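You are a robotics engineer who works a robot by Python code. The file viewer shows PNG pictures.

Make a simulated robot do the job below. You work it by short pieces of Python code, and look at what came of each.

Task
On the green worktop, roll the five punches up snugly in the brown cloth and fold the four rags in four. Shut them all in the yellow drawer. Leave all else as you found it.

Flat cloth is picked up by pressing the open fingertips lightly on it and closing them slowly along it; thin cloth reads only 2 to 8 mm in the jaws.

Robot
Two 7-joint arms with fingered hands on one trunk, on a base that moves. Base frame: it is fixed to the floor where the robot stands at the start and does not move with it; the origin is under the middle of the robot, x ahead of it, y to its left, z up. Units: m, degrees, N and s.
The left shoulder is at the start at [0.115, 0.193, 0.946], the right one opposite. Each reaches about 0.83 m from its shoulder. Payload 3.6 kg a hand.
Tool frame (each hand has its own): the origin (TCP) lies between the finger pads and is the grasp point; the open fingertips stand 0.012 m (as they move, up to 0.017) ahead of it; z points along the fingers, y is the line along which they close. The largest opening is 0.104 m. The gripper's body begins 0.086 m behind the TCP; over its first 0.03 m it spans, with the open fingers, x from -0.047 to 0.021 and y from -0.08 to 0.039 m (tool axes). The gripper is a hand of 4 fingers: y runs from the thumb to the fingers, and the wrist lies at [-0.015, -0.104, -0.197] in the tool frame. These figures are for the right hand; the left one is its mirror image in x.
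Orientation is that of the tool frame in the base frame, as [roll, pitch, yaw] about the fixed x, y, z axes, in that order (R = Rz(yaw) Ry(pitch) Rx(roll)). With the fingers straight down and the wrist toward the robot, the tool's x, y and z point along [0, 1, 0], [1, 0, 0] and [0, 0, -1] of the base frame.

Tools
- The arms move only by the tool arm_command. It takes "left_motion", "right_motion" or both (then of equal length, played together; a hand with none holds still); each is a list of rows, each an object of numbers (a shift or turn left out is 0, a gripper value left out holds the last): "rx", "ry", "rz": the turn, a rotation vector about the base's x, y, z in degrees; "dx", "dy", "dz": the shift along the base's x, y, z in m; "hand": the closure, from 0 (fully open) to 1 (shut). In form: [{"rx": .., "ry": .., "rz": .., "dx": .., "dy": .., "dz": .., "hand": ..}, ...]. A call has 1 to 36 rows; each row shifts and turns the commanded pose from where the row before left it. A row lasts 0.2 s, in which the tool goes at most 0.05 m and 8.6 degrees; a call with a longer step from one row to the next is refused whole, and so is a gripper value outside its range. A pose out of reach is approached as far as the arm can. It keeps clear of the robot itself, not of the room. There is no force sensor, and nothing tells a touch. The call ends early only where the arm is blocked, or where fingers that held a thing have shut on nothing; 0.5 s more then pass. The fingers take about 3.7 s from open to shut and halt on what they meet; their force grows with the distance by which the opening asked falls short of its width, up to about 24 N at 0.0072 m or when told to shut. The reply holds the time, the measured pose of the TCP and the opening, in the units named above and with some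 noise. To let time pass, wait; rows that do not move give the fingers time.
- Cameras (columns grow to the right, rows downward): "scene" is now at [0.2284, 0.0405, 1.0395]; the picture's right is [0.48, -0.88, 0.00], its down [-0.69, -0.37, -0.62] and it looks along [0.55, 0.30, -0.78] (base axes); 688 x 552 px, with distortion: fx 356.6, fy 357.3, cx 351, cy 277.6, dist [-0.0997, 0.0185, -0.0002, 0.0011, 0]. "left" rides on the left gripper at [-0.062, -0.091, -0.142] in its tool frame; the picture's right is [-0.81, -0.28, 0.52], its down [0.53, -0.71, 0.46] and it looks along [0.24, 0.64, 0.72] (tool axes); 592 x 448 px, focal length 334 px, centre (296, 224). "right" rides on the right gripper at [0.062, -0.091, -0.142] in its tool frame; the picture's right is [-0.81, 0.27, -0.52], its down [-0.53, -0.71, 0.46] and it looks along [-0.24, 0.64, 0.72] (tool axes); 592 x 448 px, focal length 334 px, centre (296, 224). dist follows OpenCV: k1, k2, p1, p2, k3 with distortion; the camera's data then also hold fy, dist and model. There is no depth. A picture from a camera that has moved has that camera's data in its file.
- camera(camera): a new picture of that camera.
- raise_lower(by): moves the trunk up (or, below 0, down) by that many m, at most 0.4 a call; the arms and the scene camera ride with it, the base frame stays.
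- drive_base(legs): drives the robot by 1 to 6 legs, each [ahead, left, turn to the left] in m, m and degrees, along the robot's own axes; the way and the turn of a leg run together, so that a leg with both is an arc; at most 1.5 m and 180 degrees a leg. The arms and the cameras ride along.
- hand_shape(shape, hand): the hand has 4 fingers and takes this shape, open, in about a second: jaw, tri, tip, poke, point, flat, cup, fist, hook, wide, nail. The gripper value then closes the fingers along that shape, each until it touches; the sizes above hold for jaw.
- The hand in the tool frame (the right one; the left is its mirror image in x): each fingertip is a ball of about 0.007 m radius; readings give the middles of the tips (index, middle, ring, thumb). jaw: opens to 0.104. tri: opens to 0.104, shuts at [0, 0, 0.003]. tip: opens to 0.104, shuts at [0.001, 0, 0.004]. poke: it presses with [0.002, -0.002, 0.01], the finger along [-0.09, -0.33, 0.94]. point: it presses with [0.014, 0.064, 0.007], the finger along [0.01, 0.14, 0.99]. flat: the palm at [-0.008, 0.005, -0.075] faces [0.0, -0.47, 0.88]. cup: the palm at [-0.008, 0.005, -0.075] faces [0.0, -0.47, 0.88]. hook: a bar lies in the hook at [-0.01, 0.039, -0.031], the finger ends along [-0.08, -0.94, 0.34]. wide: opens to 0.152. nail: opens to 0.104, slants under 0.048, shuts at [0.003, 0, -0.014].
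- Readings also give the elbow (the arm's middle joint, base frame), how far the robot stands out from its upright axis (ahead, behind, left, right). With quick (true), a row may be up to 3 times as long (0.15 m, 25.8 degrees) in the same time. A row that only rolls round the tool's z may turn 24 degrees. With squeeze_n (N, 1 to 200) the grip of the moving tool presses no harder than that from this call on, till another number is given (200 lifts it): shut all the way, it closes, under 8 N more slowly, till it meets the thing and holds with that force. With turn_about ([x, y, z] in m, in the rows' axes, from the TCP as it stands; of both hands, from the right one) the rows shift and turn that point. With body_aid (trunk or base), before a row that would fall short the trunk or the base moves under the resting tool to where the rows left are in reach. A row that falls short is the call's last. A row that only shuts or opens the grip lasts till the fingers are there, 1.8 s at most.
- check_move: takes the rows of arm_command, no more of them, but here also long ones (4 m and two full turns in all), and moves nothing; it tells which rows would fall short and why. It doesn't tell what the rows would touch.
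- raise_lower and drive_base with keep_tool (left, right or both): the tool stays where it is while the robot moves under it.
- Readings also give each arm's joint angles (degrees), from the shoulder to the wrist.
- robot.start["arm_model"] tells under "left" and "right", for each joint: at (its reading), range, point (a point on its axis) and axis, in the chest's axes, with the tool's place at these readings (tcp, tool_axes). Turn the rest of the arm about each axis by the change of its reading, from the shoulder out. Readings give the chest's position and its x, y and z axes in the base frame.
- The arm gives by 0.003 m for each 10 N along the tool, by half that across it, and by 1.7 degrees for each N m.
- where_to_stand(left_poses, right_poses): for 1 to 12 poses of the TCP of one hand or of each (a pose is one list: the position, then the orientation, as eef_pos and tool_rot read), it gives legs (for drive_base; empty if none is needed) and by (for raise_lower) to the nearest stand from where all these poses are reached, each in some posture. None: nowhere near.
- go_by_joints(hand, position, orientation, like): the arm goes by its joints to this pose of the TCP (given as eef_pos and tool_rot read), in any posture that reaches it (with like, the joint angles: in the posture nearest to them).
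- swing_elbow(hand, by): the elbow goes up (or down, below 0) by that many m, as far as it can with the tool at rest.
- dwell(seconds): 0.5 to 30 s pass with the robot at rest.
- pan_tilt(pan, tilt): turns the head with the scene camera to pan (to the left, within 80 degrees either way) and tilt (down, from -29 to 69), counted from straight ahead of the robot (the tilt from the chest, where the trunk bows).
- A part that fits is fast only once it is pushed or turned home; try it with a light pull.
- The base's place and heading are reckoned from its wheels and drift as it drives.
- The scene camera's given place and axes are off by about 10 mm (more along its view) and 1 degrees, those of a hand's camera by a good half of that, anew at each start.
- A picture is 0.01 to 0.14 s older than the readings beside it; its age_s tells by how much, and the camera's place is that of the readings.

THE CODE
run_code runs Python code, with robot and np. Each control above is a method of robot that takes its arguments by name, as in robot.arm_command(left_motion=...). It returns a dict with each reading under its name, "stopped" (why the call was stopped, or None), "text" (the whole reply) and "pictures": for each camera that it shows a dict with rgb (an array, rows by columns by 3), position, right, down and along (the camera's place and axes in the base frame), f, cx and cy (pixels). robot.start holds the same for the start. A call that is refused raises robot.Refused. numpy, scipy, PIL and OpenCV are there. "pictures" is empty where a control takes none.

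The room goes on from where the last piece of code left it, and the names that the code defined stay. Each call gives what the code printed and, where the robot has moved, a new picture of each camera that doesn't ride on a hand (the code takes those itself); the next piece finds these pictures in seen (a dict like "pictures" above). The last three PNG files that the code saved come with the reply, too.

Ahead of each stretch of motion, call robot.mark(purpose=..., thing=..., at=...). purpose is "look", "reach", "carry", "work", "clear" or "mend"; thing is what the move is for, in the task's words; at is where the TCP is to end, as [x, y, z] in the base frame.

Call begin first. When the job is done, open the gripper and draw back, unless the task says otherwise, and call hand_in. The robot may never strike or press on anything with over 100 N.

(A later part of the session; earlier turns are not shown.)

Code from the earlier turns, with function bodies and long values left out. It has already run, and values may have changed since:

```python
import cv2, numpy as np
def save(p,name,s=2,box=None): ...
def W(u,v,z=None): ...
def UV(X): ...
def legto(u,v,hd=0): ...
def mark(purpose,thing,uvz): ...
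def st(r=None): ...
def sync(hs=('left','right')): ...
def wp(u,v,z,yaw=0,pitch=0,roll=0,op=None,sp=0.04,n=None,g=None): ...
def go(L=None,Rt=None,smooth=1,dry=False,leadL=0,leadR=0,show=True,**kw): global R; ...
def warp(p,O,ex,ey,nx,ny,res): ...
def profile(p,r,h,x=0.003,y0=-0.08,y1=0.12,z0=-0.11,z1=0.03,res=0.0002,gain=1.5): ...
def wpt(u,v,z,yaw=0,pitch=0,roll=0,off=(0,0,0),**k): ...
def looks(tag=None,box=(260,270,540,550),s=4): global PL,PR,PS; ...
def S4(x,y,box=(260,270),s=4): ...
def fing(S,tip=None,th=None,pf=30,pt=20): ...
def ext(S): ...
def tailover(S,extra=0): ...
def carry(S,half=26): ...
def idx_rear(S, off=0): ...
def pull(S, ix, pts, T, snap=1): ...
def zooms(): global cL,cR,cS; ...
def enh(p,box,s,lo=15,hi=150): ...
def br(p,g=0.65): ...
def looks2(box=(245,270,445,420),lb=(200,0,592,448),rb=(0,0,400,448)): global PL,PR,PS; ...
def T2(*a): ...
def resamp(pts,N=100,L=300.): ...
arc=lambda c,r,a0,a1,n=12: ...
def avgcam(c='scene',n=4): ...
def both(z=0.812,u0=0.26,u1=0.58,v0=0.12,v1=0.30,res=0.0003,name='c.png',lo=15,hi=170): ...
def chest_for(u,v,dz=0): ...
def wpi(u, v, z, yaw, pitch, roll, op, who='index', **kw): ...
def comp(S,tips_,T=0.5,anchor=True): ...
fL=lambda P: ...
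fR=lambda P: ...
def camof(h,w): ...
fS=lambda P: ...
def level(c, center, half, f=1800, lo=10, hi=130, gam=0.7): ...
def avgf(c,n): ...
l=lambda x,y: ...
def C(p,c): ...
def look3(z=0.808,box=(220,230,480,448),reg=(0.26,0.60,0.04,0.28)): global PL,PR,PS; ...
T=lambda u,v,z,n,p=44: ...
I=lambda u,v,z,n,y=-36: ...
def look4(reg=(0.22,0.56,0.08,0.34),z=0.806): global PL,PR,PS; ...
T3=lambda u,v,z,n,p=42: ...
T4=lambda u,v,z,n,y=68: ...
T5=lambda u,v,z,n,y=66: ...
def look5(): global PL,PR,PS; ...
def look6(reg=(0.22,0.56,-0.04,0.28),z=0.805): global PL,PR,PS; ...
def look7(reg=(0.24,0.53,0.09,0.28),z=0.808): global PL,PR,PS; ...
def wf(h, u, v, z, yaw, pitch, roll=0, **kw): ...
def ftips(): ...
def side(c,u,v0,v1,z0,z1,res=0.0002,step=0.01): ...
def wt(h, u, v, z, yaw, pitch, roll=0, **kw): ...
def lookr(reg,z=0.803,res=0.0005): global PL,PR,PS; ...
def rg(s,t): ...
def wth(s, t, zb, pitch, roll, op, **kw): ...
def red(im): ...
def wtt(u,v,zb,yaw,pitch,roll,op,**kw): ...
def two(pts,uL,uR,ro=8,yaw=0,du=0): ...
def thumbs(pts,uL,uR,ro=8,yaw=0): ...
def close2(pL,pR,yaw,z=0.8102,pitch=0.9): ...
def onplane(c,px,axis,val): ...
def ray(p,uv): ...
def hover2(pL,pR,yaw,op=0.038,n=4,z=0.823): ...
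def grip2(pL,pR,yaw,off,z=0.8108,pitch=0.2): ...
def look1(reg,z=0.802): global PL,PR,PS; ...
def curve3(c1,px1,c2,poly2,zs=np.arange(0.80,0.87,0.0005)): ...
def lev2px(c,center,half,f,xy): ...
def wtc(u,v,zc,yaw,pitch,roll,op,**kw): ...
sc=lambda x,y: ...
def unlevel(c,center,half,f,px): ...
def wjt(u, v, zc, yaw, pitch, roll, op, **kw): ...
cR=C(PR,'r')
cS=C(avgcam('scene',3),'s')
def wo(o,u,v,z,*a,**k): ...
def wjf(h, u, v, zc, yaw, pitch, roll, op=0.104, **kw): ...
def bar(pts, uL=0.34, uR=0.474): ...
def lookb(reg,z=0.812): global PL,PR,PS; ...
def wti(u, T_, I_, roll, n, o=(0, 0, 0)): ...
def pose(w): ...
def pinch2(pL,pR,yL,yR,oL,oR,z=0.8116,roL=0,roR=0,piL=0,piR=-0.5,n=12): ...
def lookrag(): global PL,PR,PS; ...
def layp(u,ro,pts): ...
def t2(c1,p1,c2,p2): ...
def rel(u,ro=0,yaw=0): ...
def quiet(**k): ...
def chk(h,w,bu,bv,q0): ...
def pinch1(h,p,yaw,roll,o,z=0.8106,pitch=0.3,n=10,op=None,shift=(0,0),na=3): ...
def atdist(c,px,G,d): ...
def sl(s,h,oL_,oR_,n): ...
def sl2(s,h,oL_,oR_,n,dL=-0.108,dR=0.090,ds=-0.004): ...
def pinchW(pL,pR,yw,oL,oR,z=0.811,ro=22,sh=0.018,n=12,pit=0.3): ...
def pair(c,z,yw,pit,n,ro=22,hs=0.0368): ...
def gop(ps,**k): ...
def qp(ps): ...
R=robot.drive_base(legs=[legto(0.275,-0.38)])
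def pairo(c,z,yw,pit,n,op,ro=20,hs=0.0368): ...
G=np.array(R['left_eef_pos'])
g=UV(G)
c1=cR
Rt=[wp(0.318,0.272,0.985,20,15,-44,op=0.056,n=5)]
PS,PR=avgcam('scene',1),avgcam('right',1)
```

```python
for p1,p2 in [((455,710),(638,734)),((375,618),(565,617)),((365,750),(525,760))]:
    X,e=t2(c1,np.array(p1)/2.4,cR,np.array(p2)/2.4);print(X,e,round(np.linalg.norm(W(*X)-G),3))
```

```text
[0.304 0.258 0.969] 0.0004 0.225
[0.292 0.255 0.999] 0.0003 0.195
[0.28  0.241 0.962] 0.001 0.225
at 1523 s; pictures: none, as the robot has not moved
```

```python
c2=cR
go(Rt=[wp(0.286,0.256,0.978,24,14,-42,op=0.038,n=6)],squeeze_n=7,smooth=2)
PS,PR=avgcam('scene',1),avgcam('right',1);zooms();ftips()
save(br(PR)['rgb'],'a.png',2.4)
```

```text
left uvz [0.2752 0.1845 1.1803] ypr [-75.9  47.9  -3.6] open 0.0052 tip q [ 67.  13. -10.  91.  86. -72. -43.] elb [ 0.02 -0.09  1.05]
right uvz [0.2852 0.2556 0.9783] ypr [ 23.9  14.3 -42. ] open 0.0386 tip q [ 83.  28. -68.  62. 116. -35. -13.] elb [ 0.59 -0.07  1.12]
t 1524.9 base [ 0.2759 -0.3779] -0.1 chest [ 0.2753 -0.3474  1.2502]
 err right [-0.8 -0.4  0.3] tips z [0.9764 0.9979 0.9924 0.9629]
left [[0.2808, 0.1835, 1.1819], [0.2304, 0.1773, 1.2187], [0.2189, 0.1916, 1.2221], [0.2733, 0.1835, 1.1734]]
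right [[0.2732, 0.277, 0.9834], [0.3244, 0.2614, 1.0049], [0.3404, 0.2666, 0.9994], [0.2931, 0.2318, 0.9699]]
at 1525 s; pictures: scene, a.png
```

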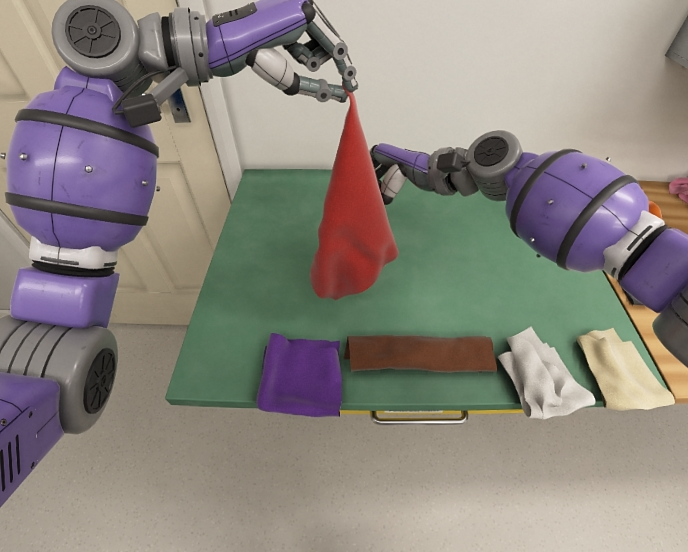

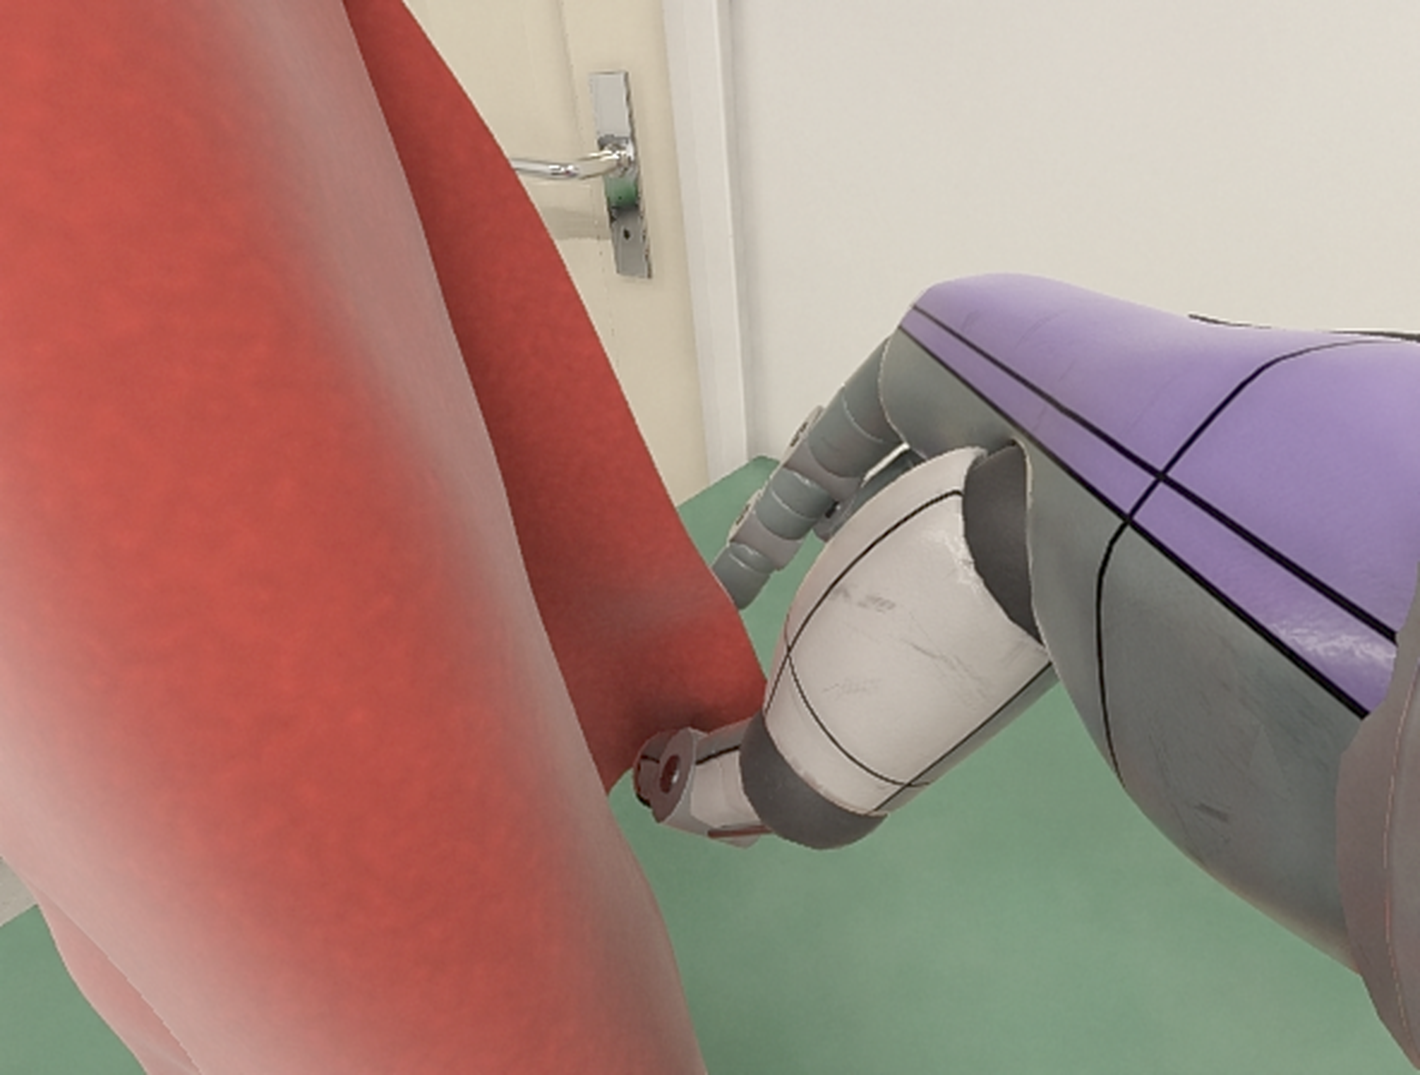

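```python
try: go(Rt=[wp(0.285,0.252,0.982,24,14,-42,g=1,n=9),wp(0.285,0.252,0.982,24,14,-42,g=1,n=2)],squeeze_n=8,smooth=0)
except RuntimeError as e: print(e)
PS,PR=avgcam('scene',1),avgcam('right',1);zooms();ftips()
save(br(PR)['rgb'],'a.png',2.4)
```

```text
left uvz [0.2751 0.1845 1.1803] ypr [-75.9  47.9  -3.6] open 0.0052 tip q [ 67.  13. -10.  91.  86. -72. -43.] elb [ 0.02 -0.09  1.05]
right uvz [0.2841 0.2514 0.9812] ypr [ 23.9  14.3 -42. ] open 0.007 tip q [ 83.  29. -69.  65. 115. -34. -11.] elb [ 0.6  -0.07  1.12]
t 1529.9 base [ 0.2759 -0.3779] -0.1 chest [ 0.2752 -0.3473  1.2502]
 err right [-0.9 -0.6 -0.8] tips z [0.9748 1.0105 1.0044 0.9709]
left [[0.2807, 0.1835, 1.1819], [0.2303, 0.1774, 1.2187], [0.2188, 0.1916, 1.2221], [0.2732, 0.1835, 1.1734]]
right [[0.2783, 0.2553, 0.9818], [0.3295, 0.258, 1.0175], [0.3459, 0.2653, 1.0114], [0.286, 0.2424, 0.9779]]
at 1530 s; pictures: scene, a.png
```

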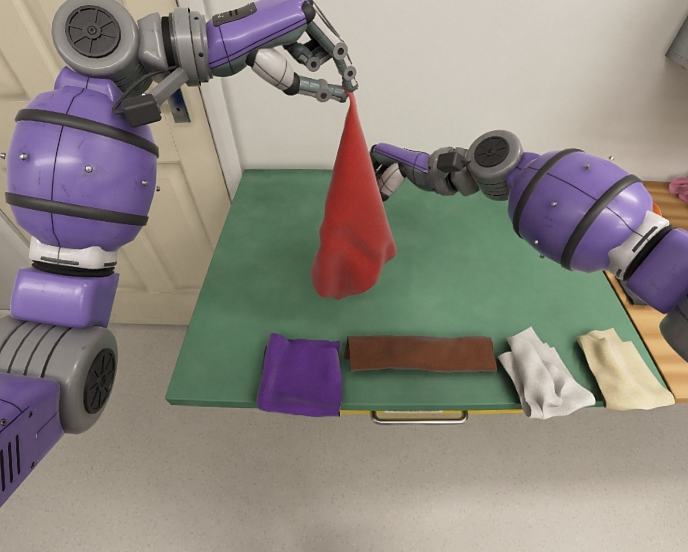

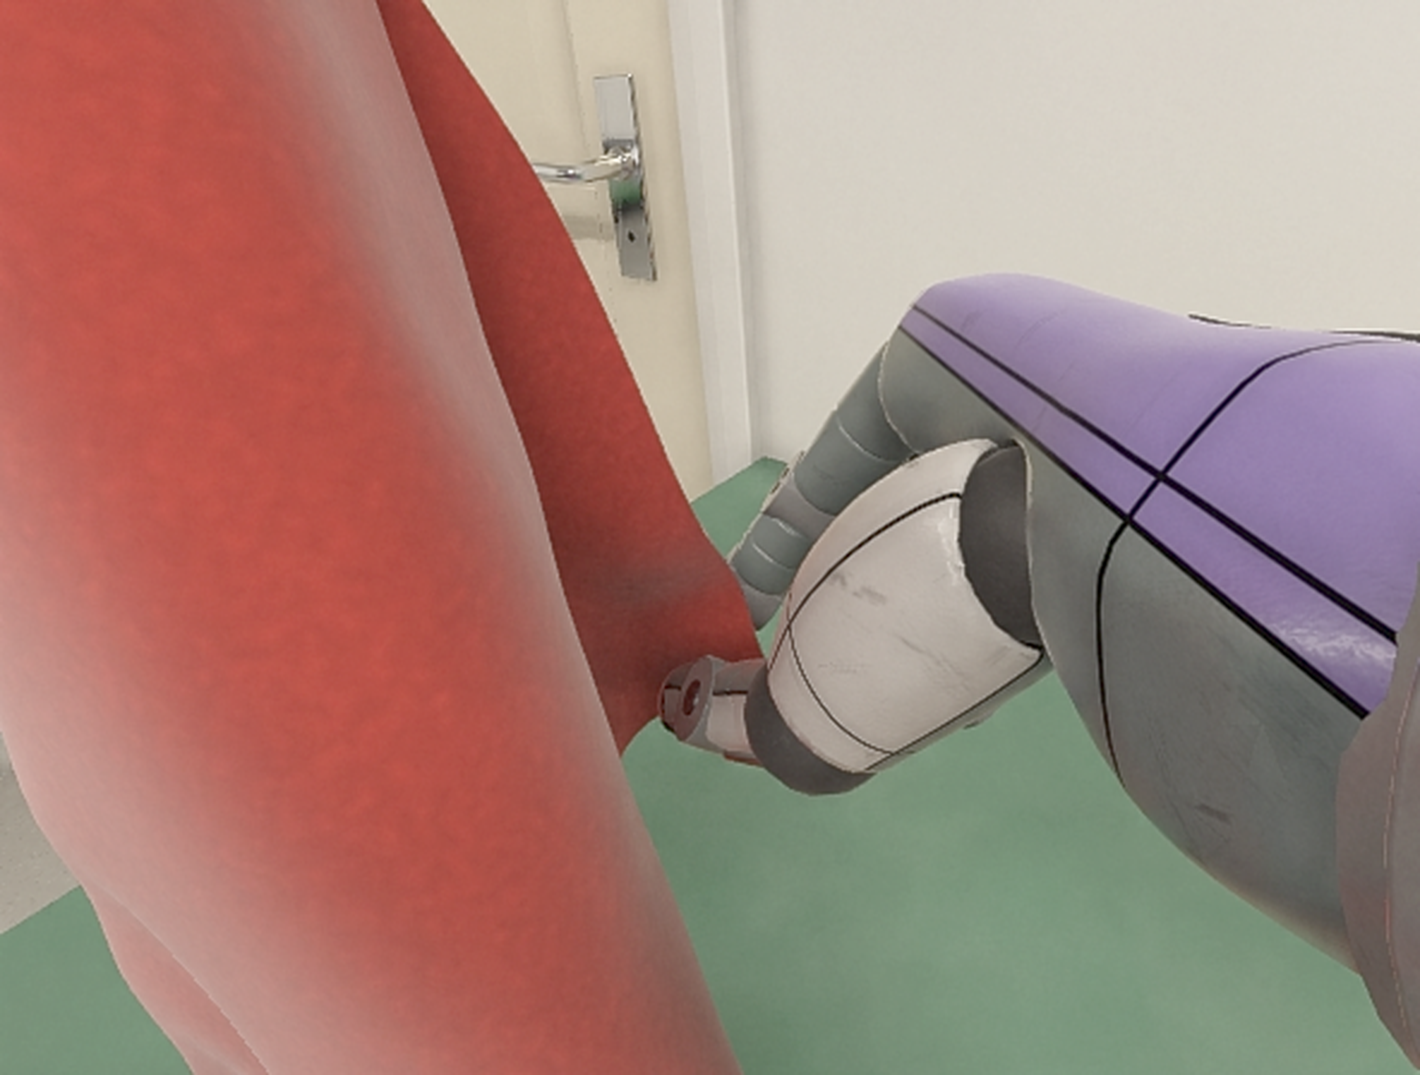

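```python
L=[wp(0.25,0.13,1.165,-70,47,-2,n=5),wp(0.228,0.088,1.12,-60,44,0,n=5)]
Rt=[wp(0.296,0.282,1.035,42,24,-14,n=5),wp(0.293,0.287,1.12,60,32,14,n=5)]
print(quiet(L=L,Rt=Rt))
mark('work','red rag',(0.228,0.088,1.12))
go(L=L,Rt=Rt,squeeze_n=8,smooth=2)
PS,PL,PR=avgcam('scene',1),avgcam('left',1),avgcam('right',1);zooms()
save(np.hstack([br(PL)['rgb'],br(PR)['rgb']]),'a.png',1.4)
save(br(PS)['rgb'],'c.png',4,(200,80,480,380))
```

```text
(True, 'rows 10 in reach\n')
left uvz [0.2278 0.088  1.1206] ypr [-60.1  44.   -0.1] open 0.0052 tip q [ 42.  21.  -3. 125.  74. -68. -24.] elb [-0.03 -0.2   0.98]
right uvz [0.2914 0.2856 1.1198] ypr [60.1 31.9 14.3] open 0.007 tip q [100.  35. -76.  82.  86. -27. -19.] elb [ 0.62 -0.06  1.2 ]
t 1532.4 base [ 0.2759 -0.3779] -0.1 chest [ 0.2751 -0.3473  1.25  ]
 err left [-0.2  0.   0.6] tips z [1.115  1.1547 1.158  1.1069]
 err right [-1.6 -1.4 -0.2] tips z [1.1128 1.163  1.171  1.106 ]
at 1535 s; pictures: scene, a.png, c.png
```

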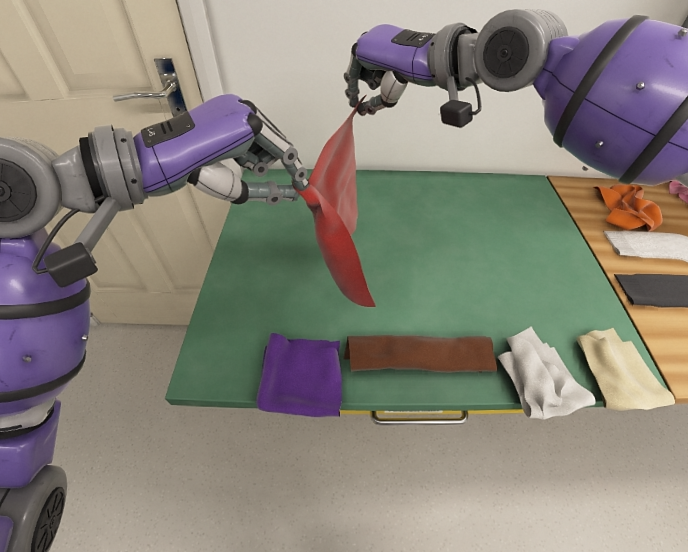

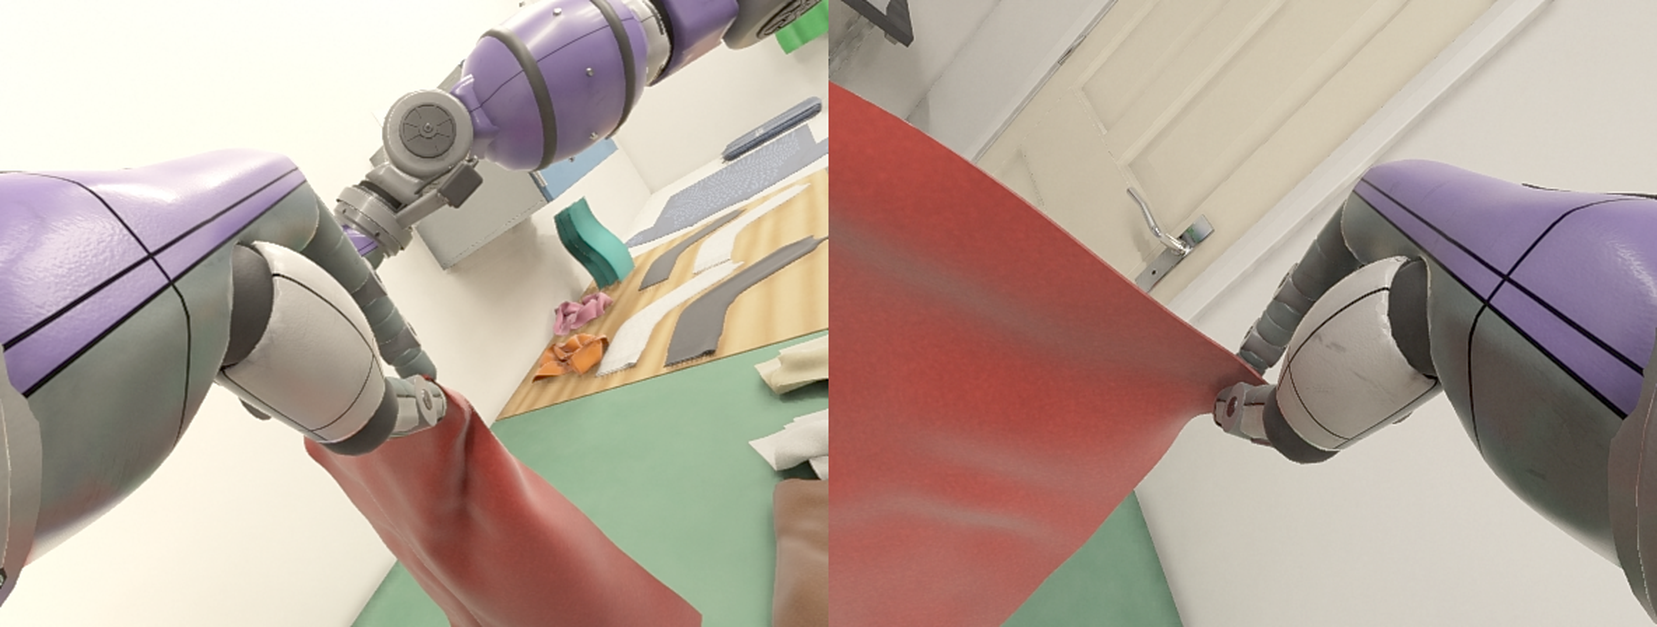

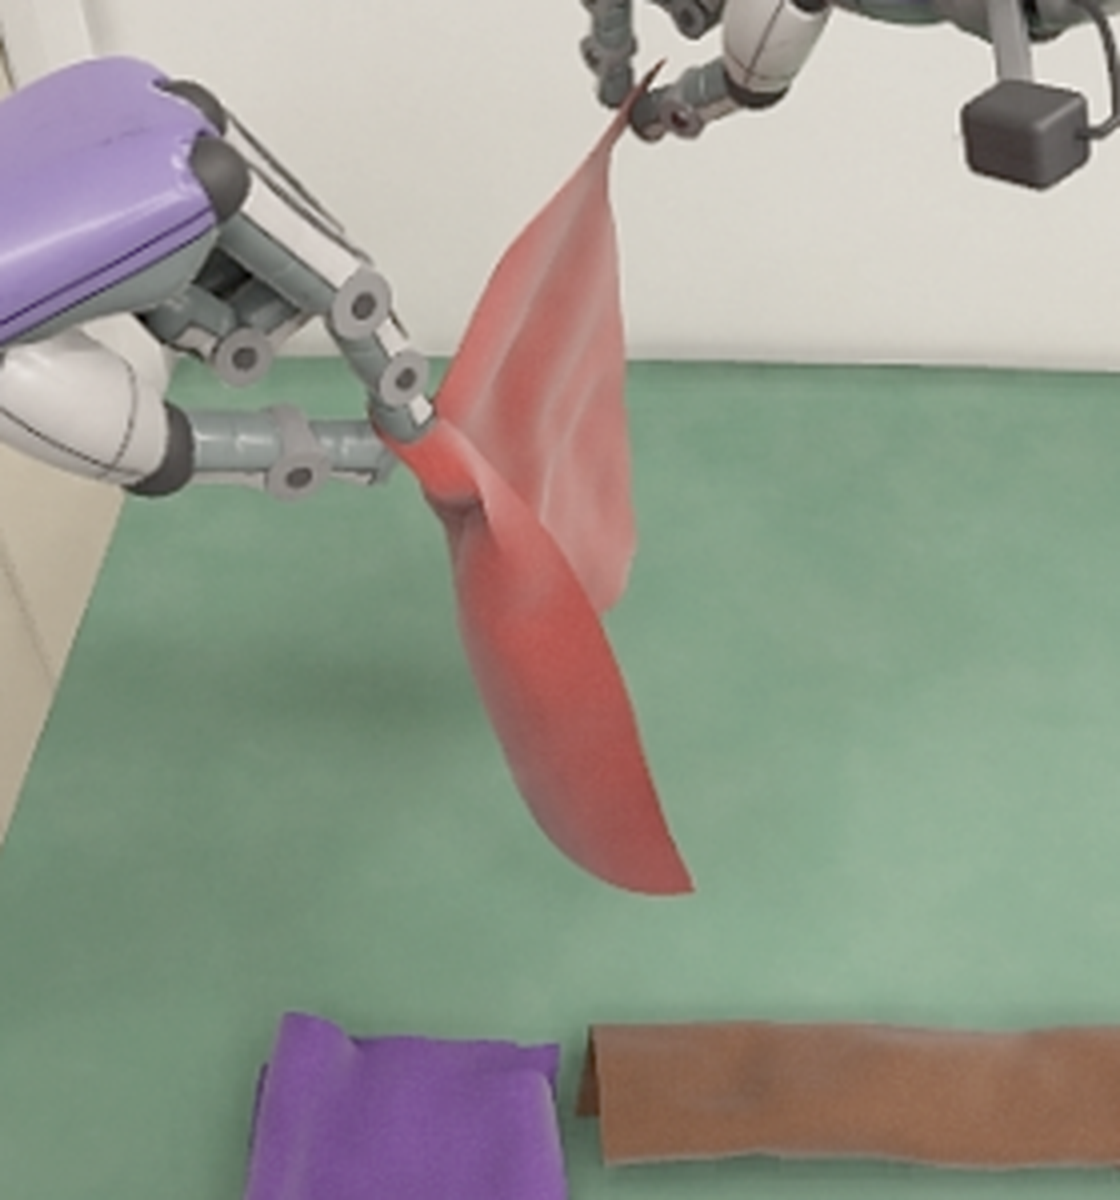

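```python
mark('carry','red rag',(0.21,0.235,1.12))
R=robot.drive_base(legs=[legto(0.262,-0.225)]);sync();st()
al=np.radians(73);lv=np.array([np.cos(al),np.sin(al)]);nv=np.array([np.sin(al),-np.cos(al)]);c0=np.array([0.33,0.272]);hs=0.110
def sl(s,h,oL_,oR_,n):
    c=c0+s*nv
    return wp(*(c-hs*lv),0.802+h,*oL_,n=n),wp(*(c+hs*lv),0.802+h,*oR_,n=n)
ph0=[sl(0.03,0.275,(-82,28,0),(66,22,18),8)]
ph1=[sl(-0.012,0.235,(-82,24,0),(66,18,18),4),sl(-0.08,0.175,(-80,18,0),(66,10,20),4),sl(-0.15,0.11,(-78,12,0),(66,4,22),5)]
print(qp(ph0+ph1))
gop(ph0,squeeze_n=8,smooth=2)
PS,PL,PR=avgcam('scene',1),avgcam('left',1),avgcam('right',1);zooms()
save(np.hstack([br(PL)['rgb'],br(PR)['rgb']]),'a.png',1.4)
save(br(PS)['rgb'],'c.png',4,(280,110,520,410))
```

```text
left uvz [0.2126 0.2415 1.1208] ypr [-60.   44.   -0.1] open 0.0052 tip q [ 42.  21.  -3. 125.  74. -68. -24.] elb [-0.04 -0.04  0.98]
right uvz [0.2754 0.4394 1.1199] ypr [60.2 31.9 14.1] open 0.007 tip q [100.  35. -76.  82.  86. -27. -19.] elb [0.61 0.09 1.2 ]
t 1536.5 base [ 0.2637 -0.2256] 0.1 chest [ 0.2615 -0.1938  1.25  ]
(True, 'rows 21 in reach\n')
left uvz [0.3267 0.1592 1.0761] ypr [-81.9  27.6   0.1] open 0.0052 tip q [ 52.  15. -26. 124.  70. -80. -20.] elb [-0.    0.01  1.  ]
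right uvz [0.391  0.3687 1.0762] ypr [65.7 22.2 17.9] open 0.007 tip q [ 96.  55. -75.  98.  96. -33. -34.] elb [0.69 0.02 1.2 ]
t 1539.9 base [ 0.2637 -0.2254] 0.1 chest [ 0.2618 -0.193   1.2498]
 err left [ 0.2  1.2 -0.9] tips z [1.069  1.1204 1.1254 1.0639]
 err right [ 0.2  0.3 -0.8] tips z [1.068  1.1237 1.1336 1.0637]
at 1542 s; pictures: scene, a.png, c.png
```

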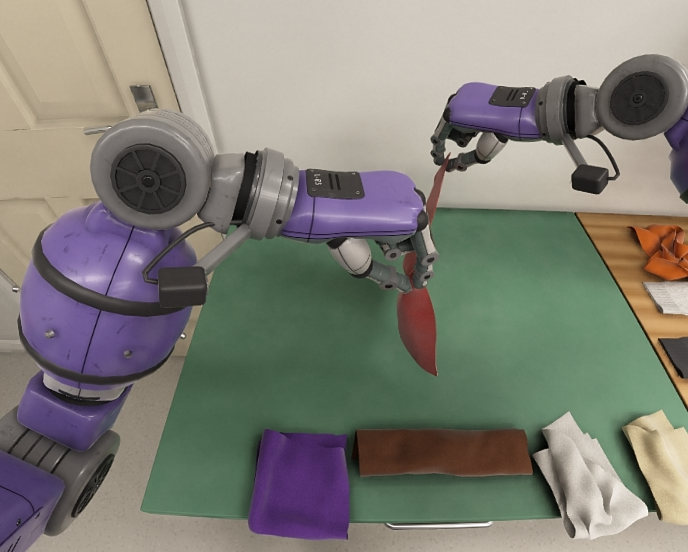

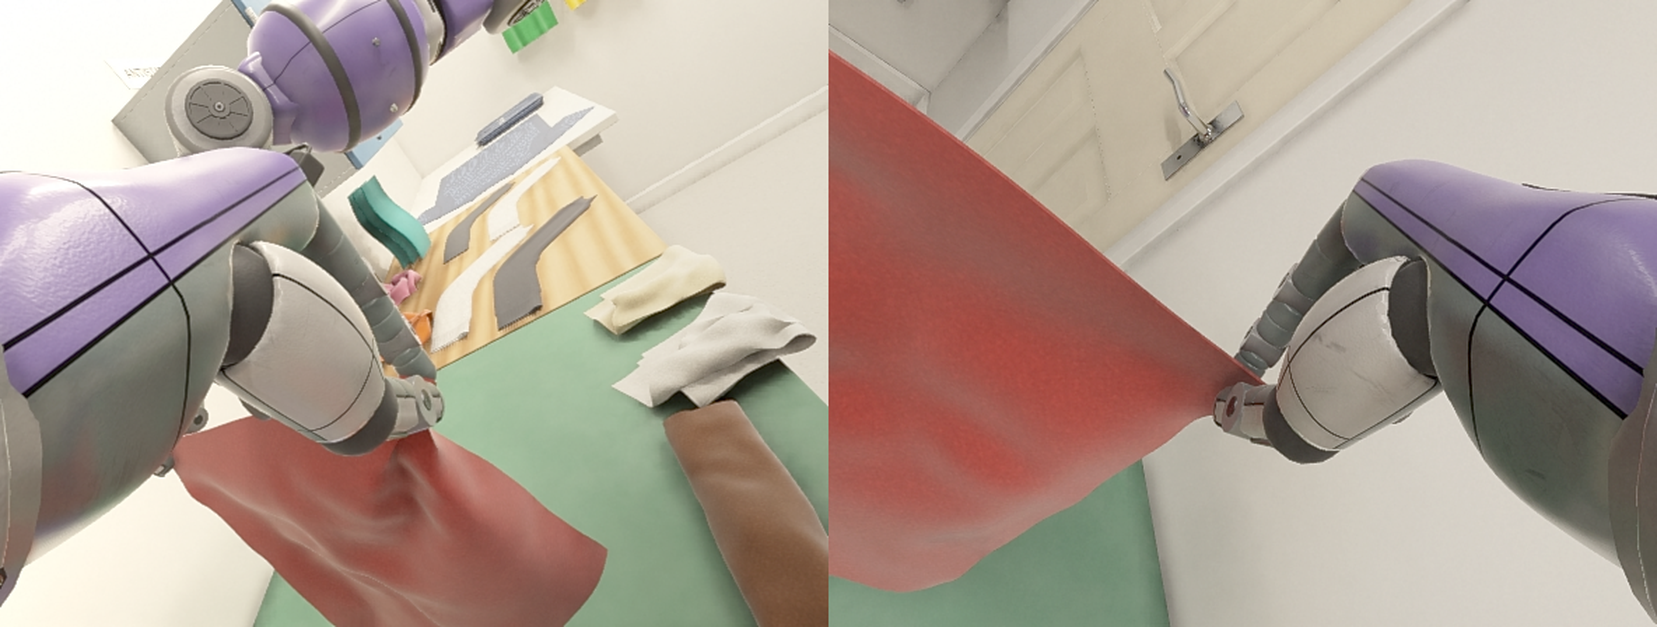

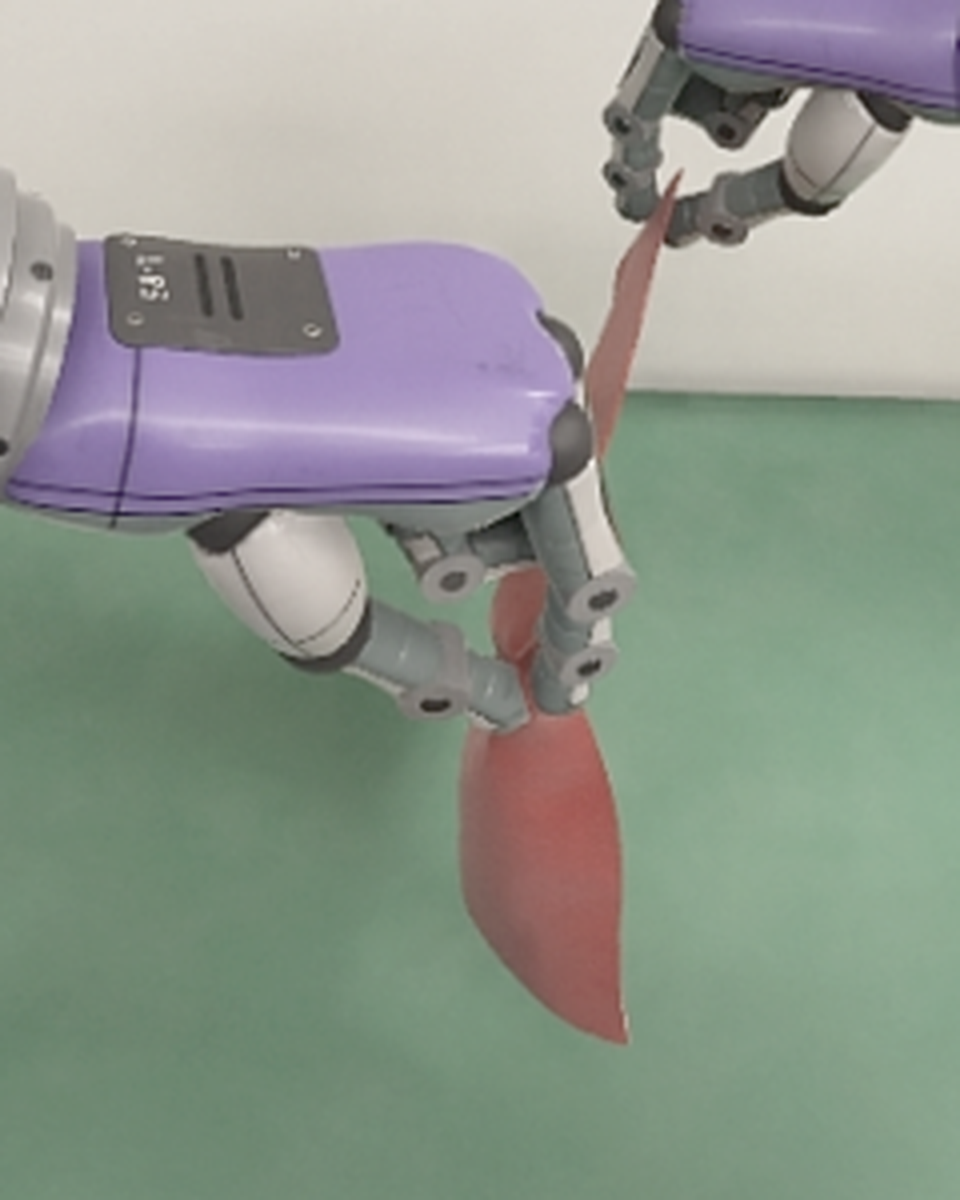

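```python
hs=0.112
ph1=[sl(-0.012,0.238,(-84,22,0),(66,18,18),4),sl(-0.08,0.178,(-84,16,0),(66,10,20),4),sl(-0.155,0.11,(-82,10,0),(66,4,22),5)]
mark('work','red rag',tuple(UV(ph1[-1][0]['p'])))
gop(ph1,squeeze_n=8)
lookr((0.12,0.50,0.10,0.48),z=0.803)
```

```text
left uvz [0.1485 0.2121 0.9124] ypr [-82.1  10.2  -0.2] open 0.0052 tip q [ 42.  33. -20. 104.  78. -82. -52.] elb [-0.09 -0.05  1.  ]
right uvz [0.2142 0.425  0.9118] ypr [66.   4.1 22. ] open 0.007 tip q [ 93.  13. -88.  63.  64. -35. -16.] elb [0.5  0.12 1.15]
t 1545.2 base [ 0.2637 -0.2254] 0.1 chest [ 0.2615 -0.193   1.2501]
 err left [-0.5  1.9  0.4] tips z [0.9034 0.9631 0.9696 0.902 ]
 err right [-0.4  0.6 -0.2] tips z [0.9014 0.9631 0.9753 0.902 ]
at 1545 s; pictures: scene, a.png, b.png, c.png
```

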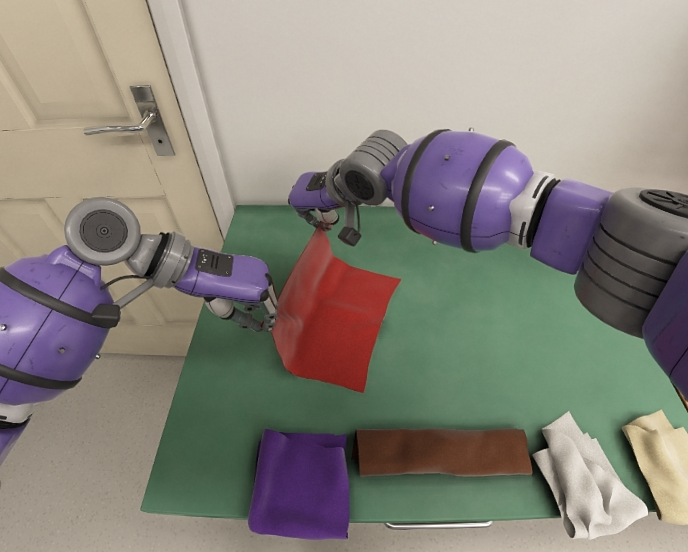

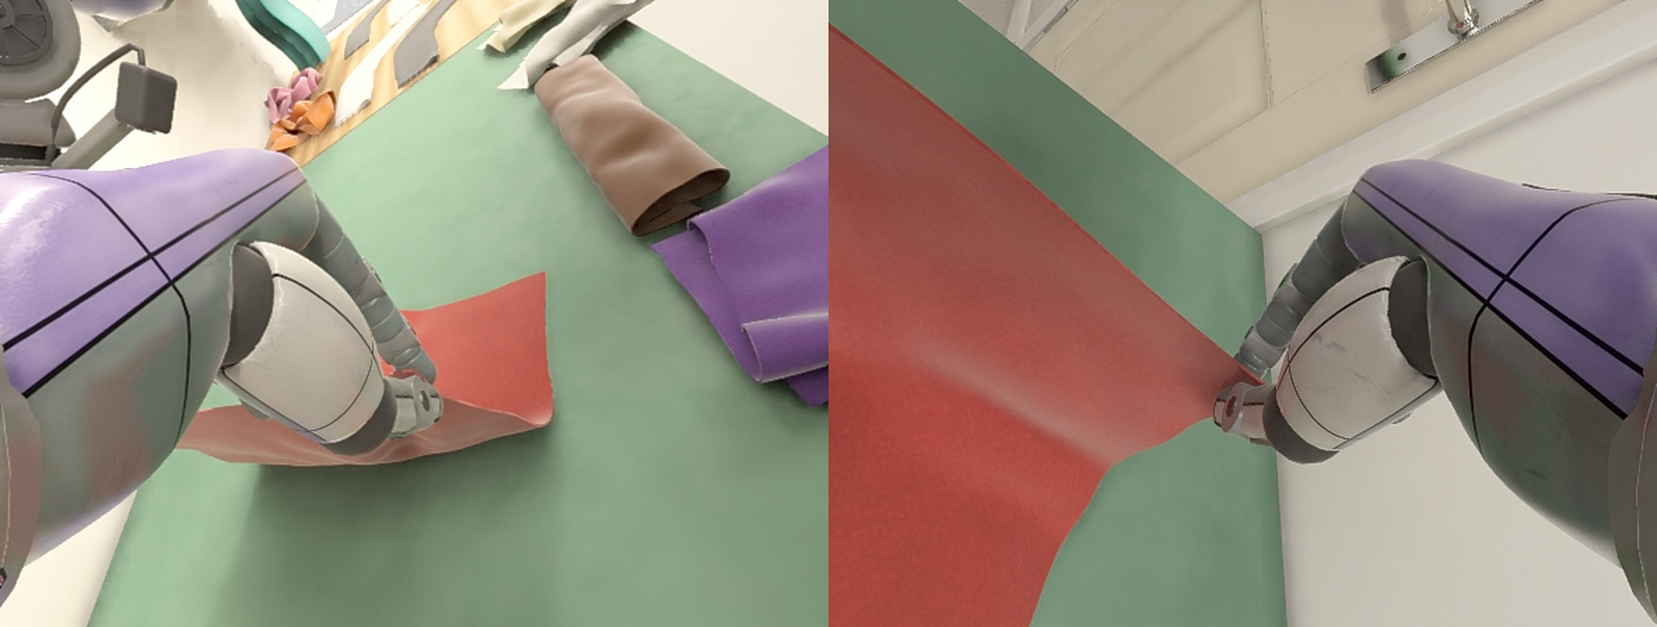

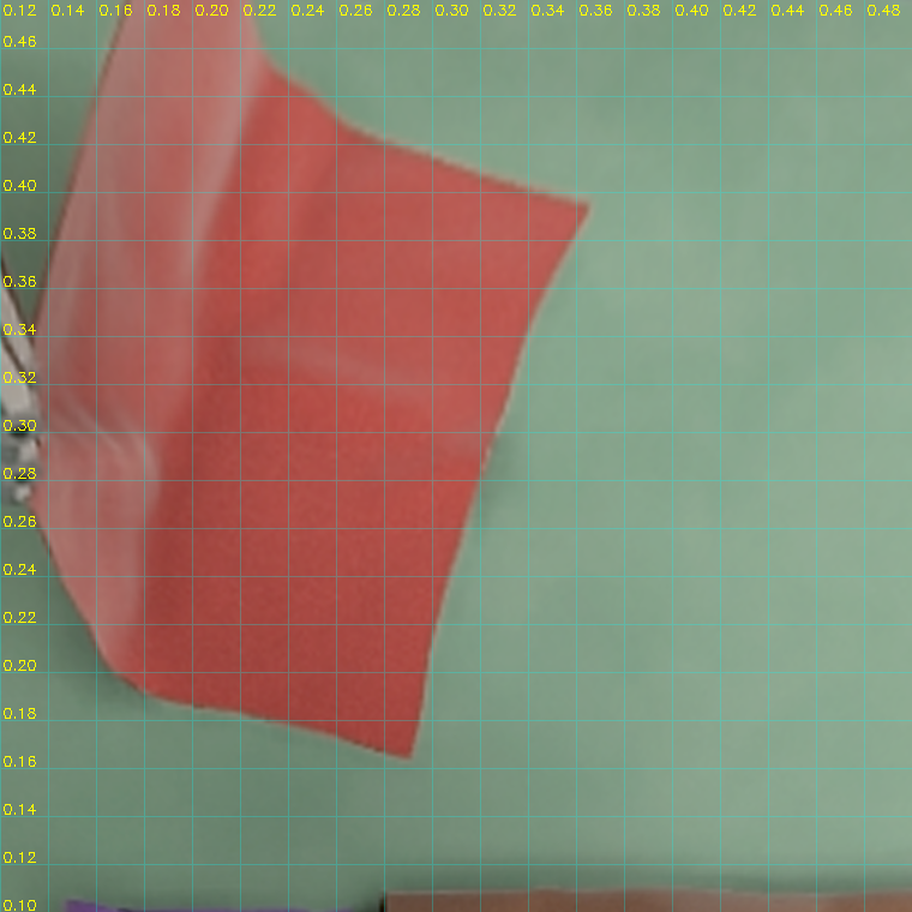

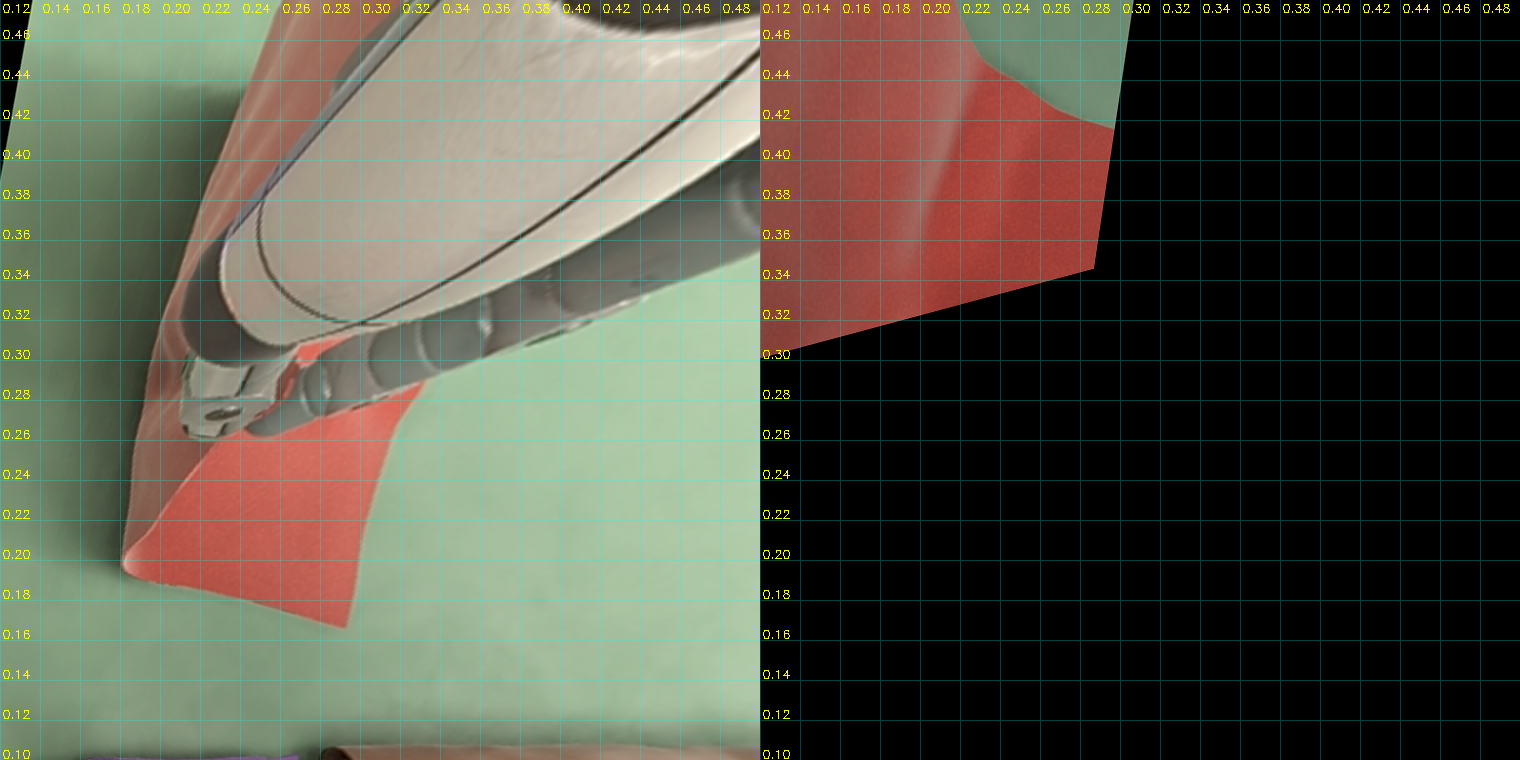

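```python
N_=np.array([0.291,0.165]);F_=np.array([0.365,0.395]);lv=(F_-N_)/np.linalg.norm(F_-N_);nv=np.array([lv[1],-lv[0]])
def sl2(s,h,oL_,oR_,n,ds=-0.003):
    return wp(*(N_+0.009*lv+s*nv),0.802+h,*oL_,n=n),wp(*(F_-0.010*lv+(s+ds)*nv),0.802+h,*oR_,n=n)
ph2=[sl2(-0.142,0.092,(-82,6,0),(66,6,22),2),sl2(-0.108,0.088,(-82,2,0),(66,12,20),3),sl2(-0.058,0.062,(-82,-4,0),(66,18,18),3),sl2(-0.014,0.03,(-82,-10,0),(66,24,16),4)]
print(qp(ph2))
mark('work','red rag',tuple(UV(ph2[-1][0]['p'])))
gop(ph2,squeeze_n=8)
lookr((0.12,0.50,0.10,0.48),z=0.806)
```

```text
(True, 'rows 12 in reach\n')
left uvz [0.2805 0.1796 0.8317] ypr [-81.9 -10.    0. ] open 0.0052 tip q [ 49.  15. -45.  99.  46. -84. -32.] elb [ 0.01 -0.01  0.98]
right uvz [0.3467 0.3916 0.8317] ypr [65.9 24.  15.9] open 0.007 tip q [ 66.  32. -62.  65. 112. -25. -81.] elb [0.6  0.03 1.06]
t 1548.1 base [ 0.2637 -0.2254] 0.1 chest [ 0.2617 -0.193   1.2498]
 err left [ 0.1  1.7 -0.3] tips z [0.8205 0.883  0.8904 0.8248]
 err right [ 0.9  0.9 -0.3] tips z [0.8237 0.8788 0.888  0.8189]
at 1548 s; pictures: scene, a.png, b.png, c.png
```

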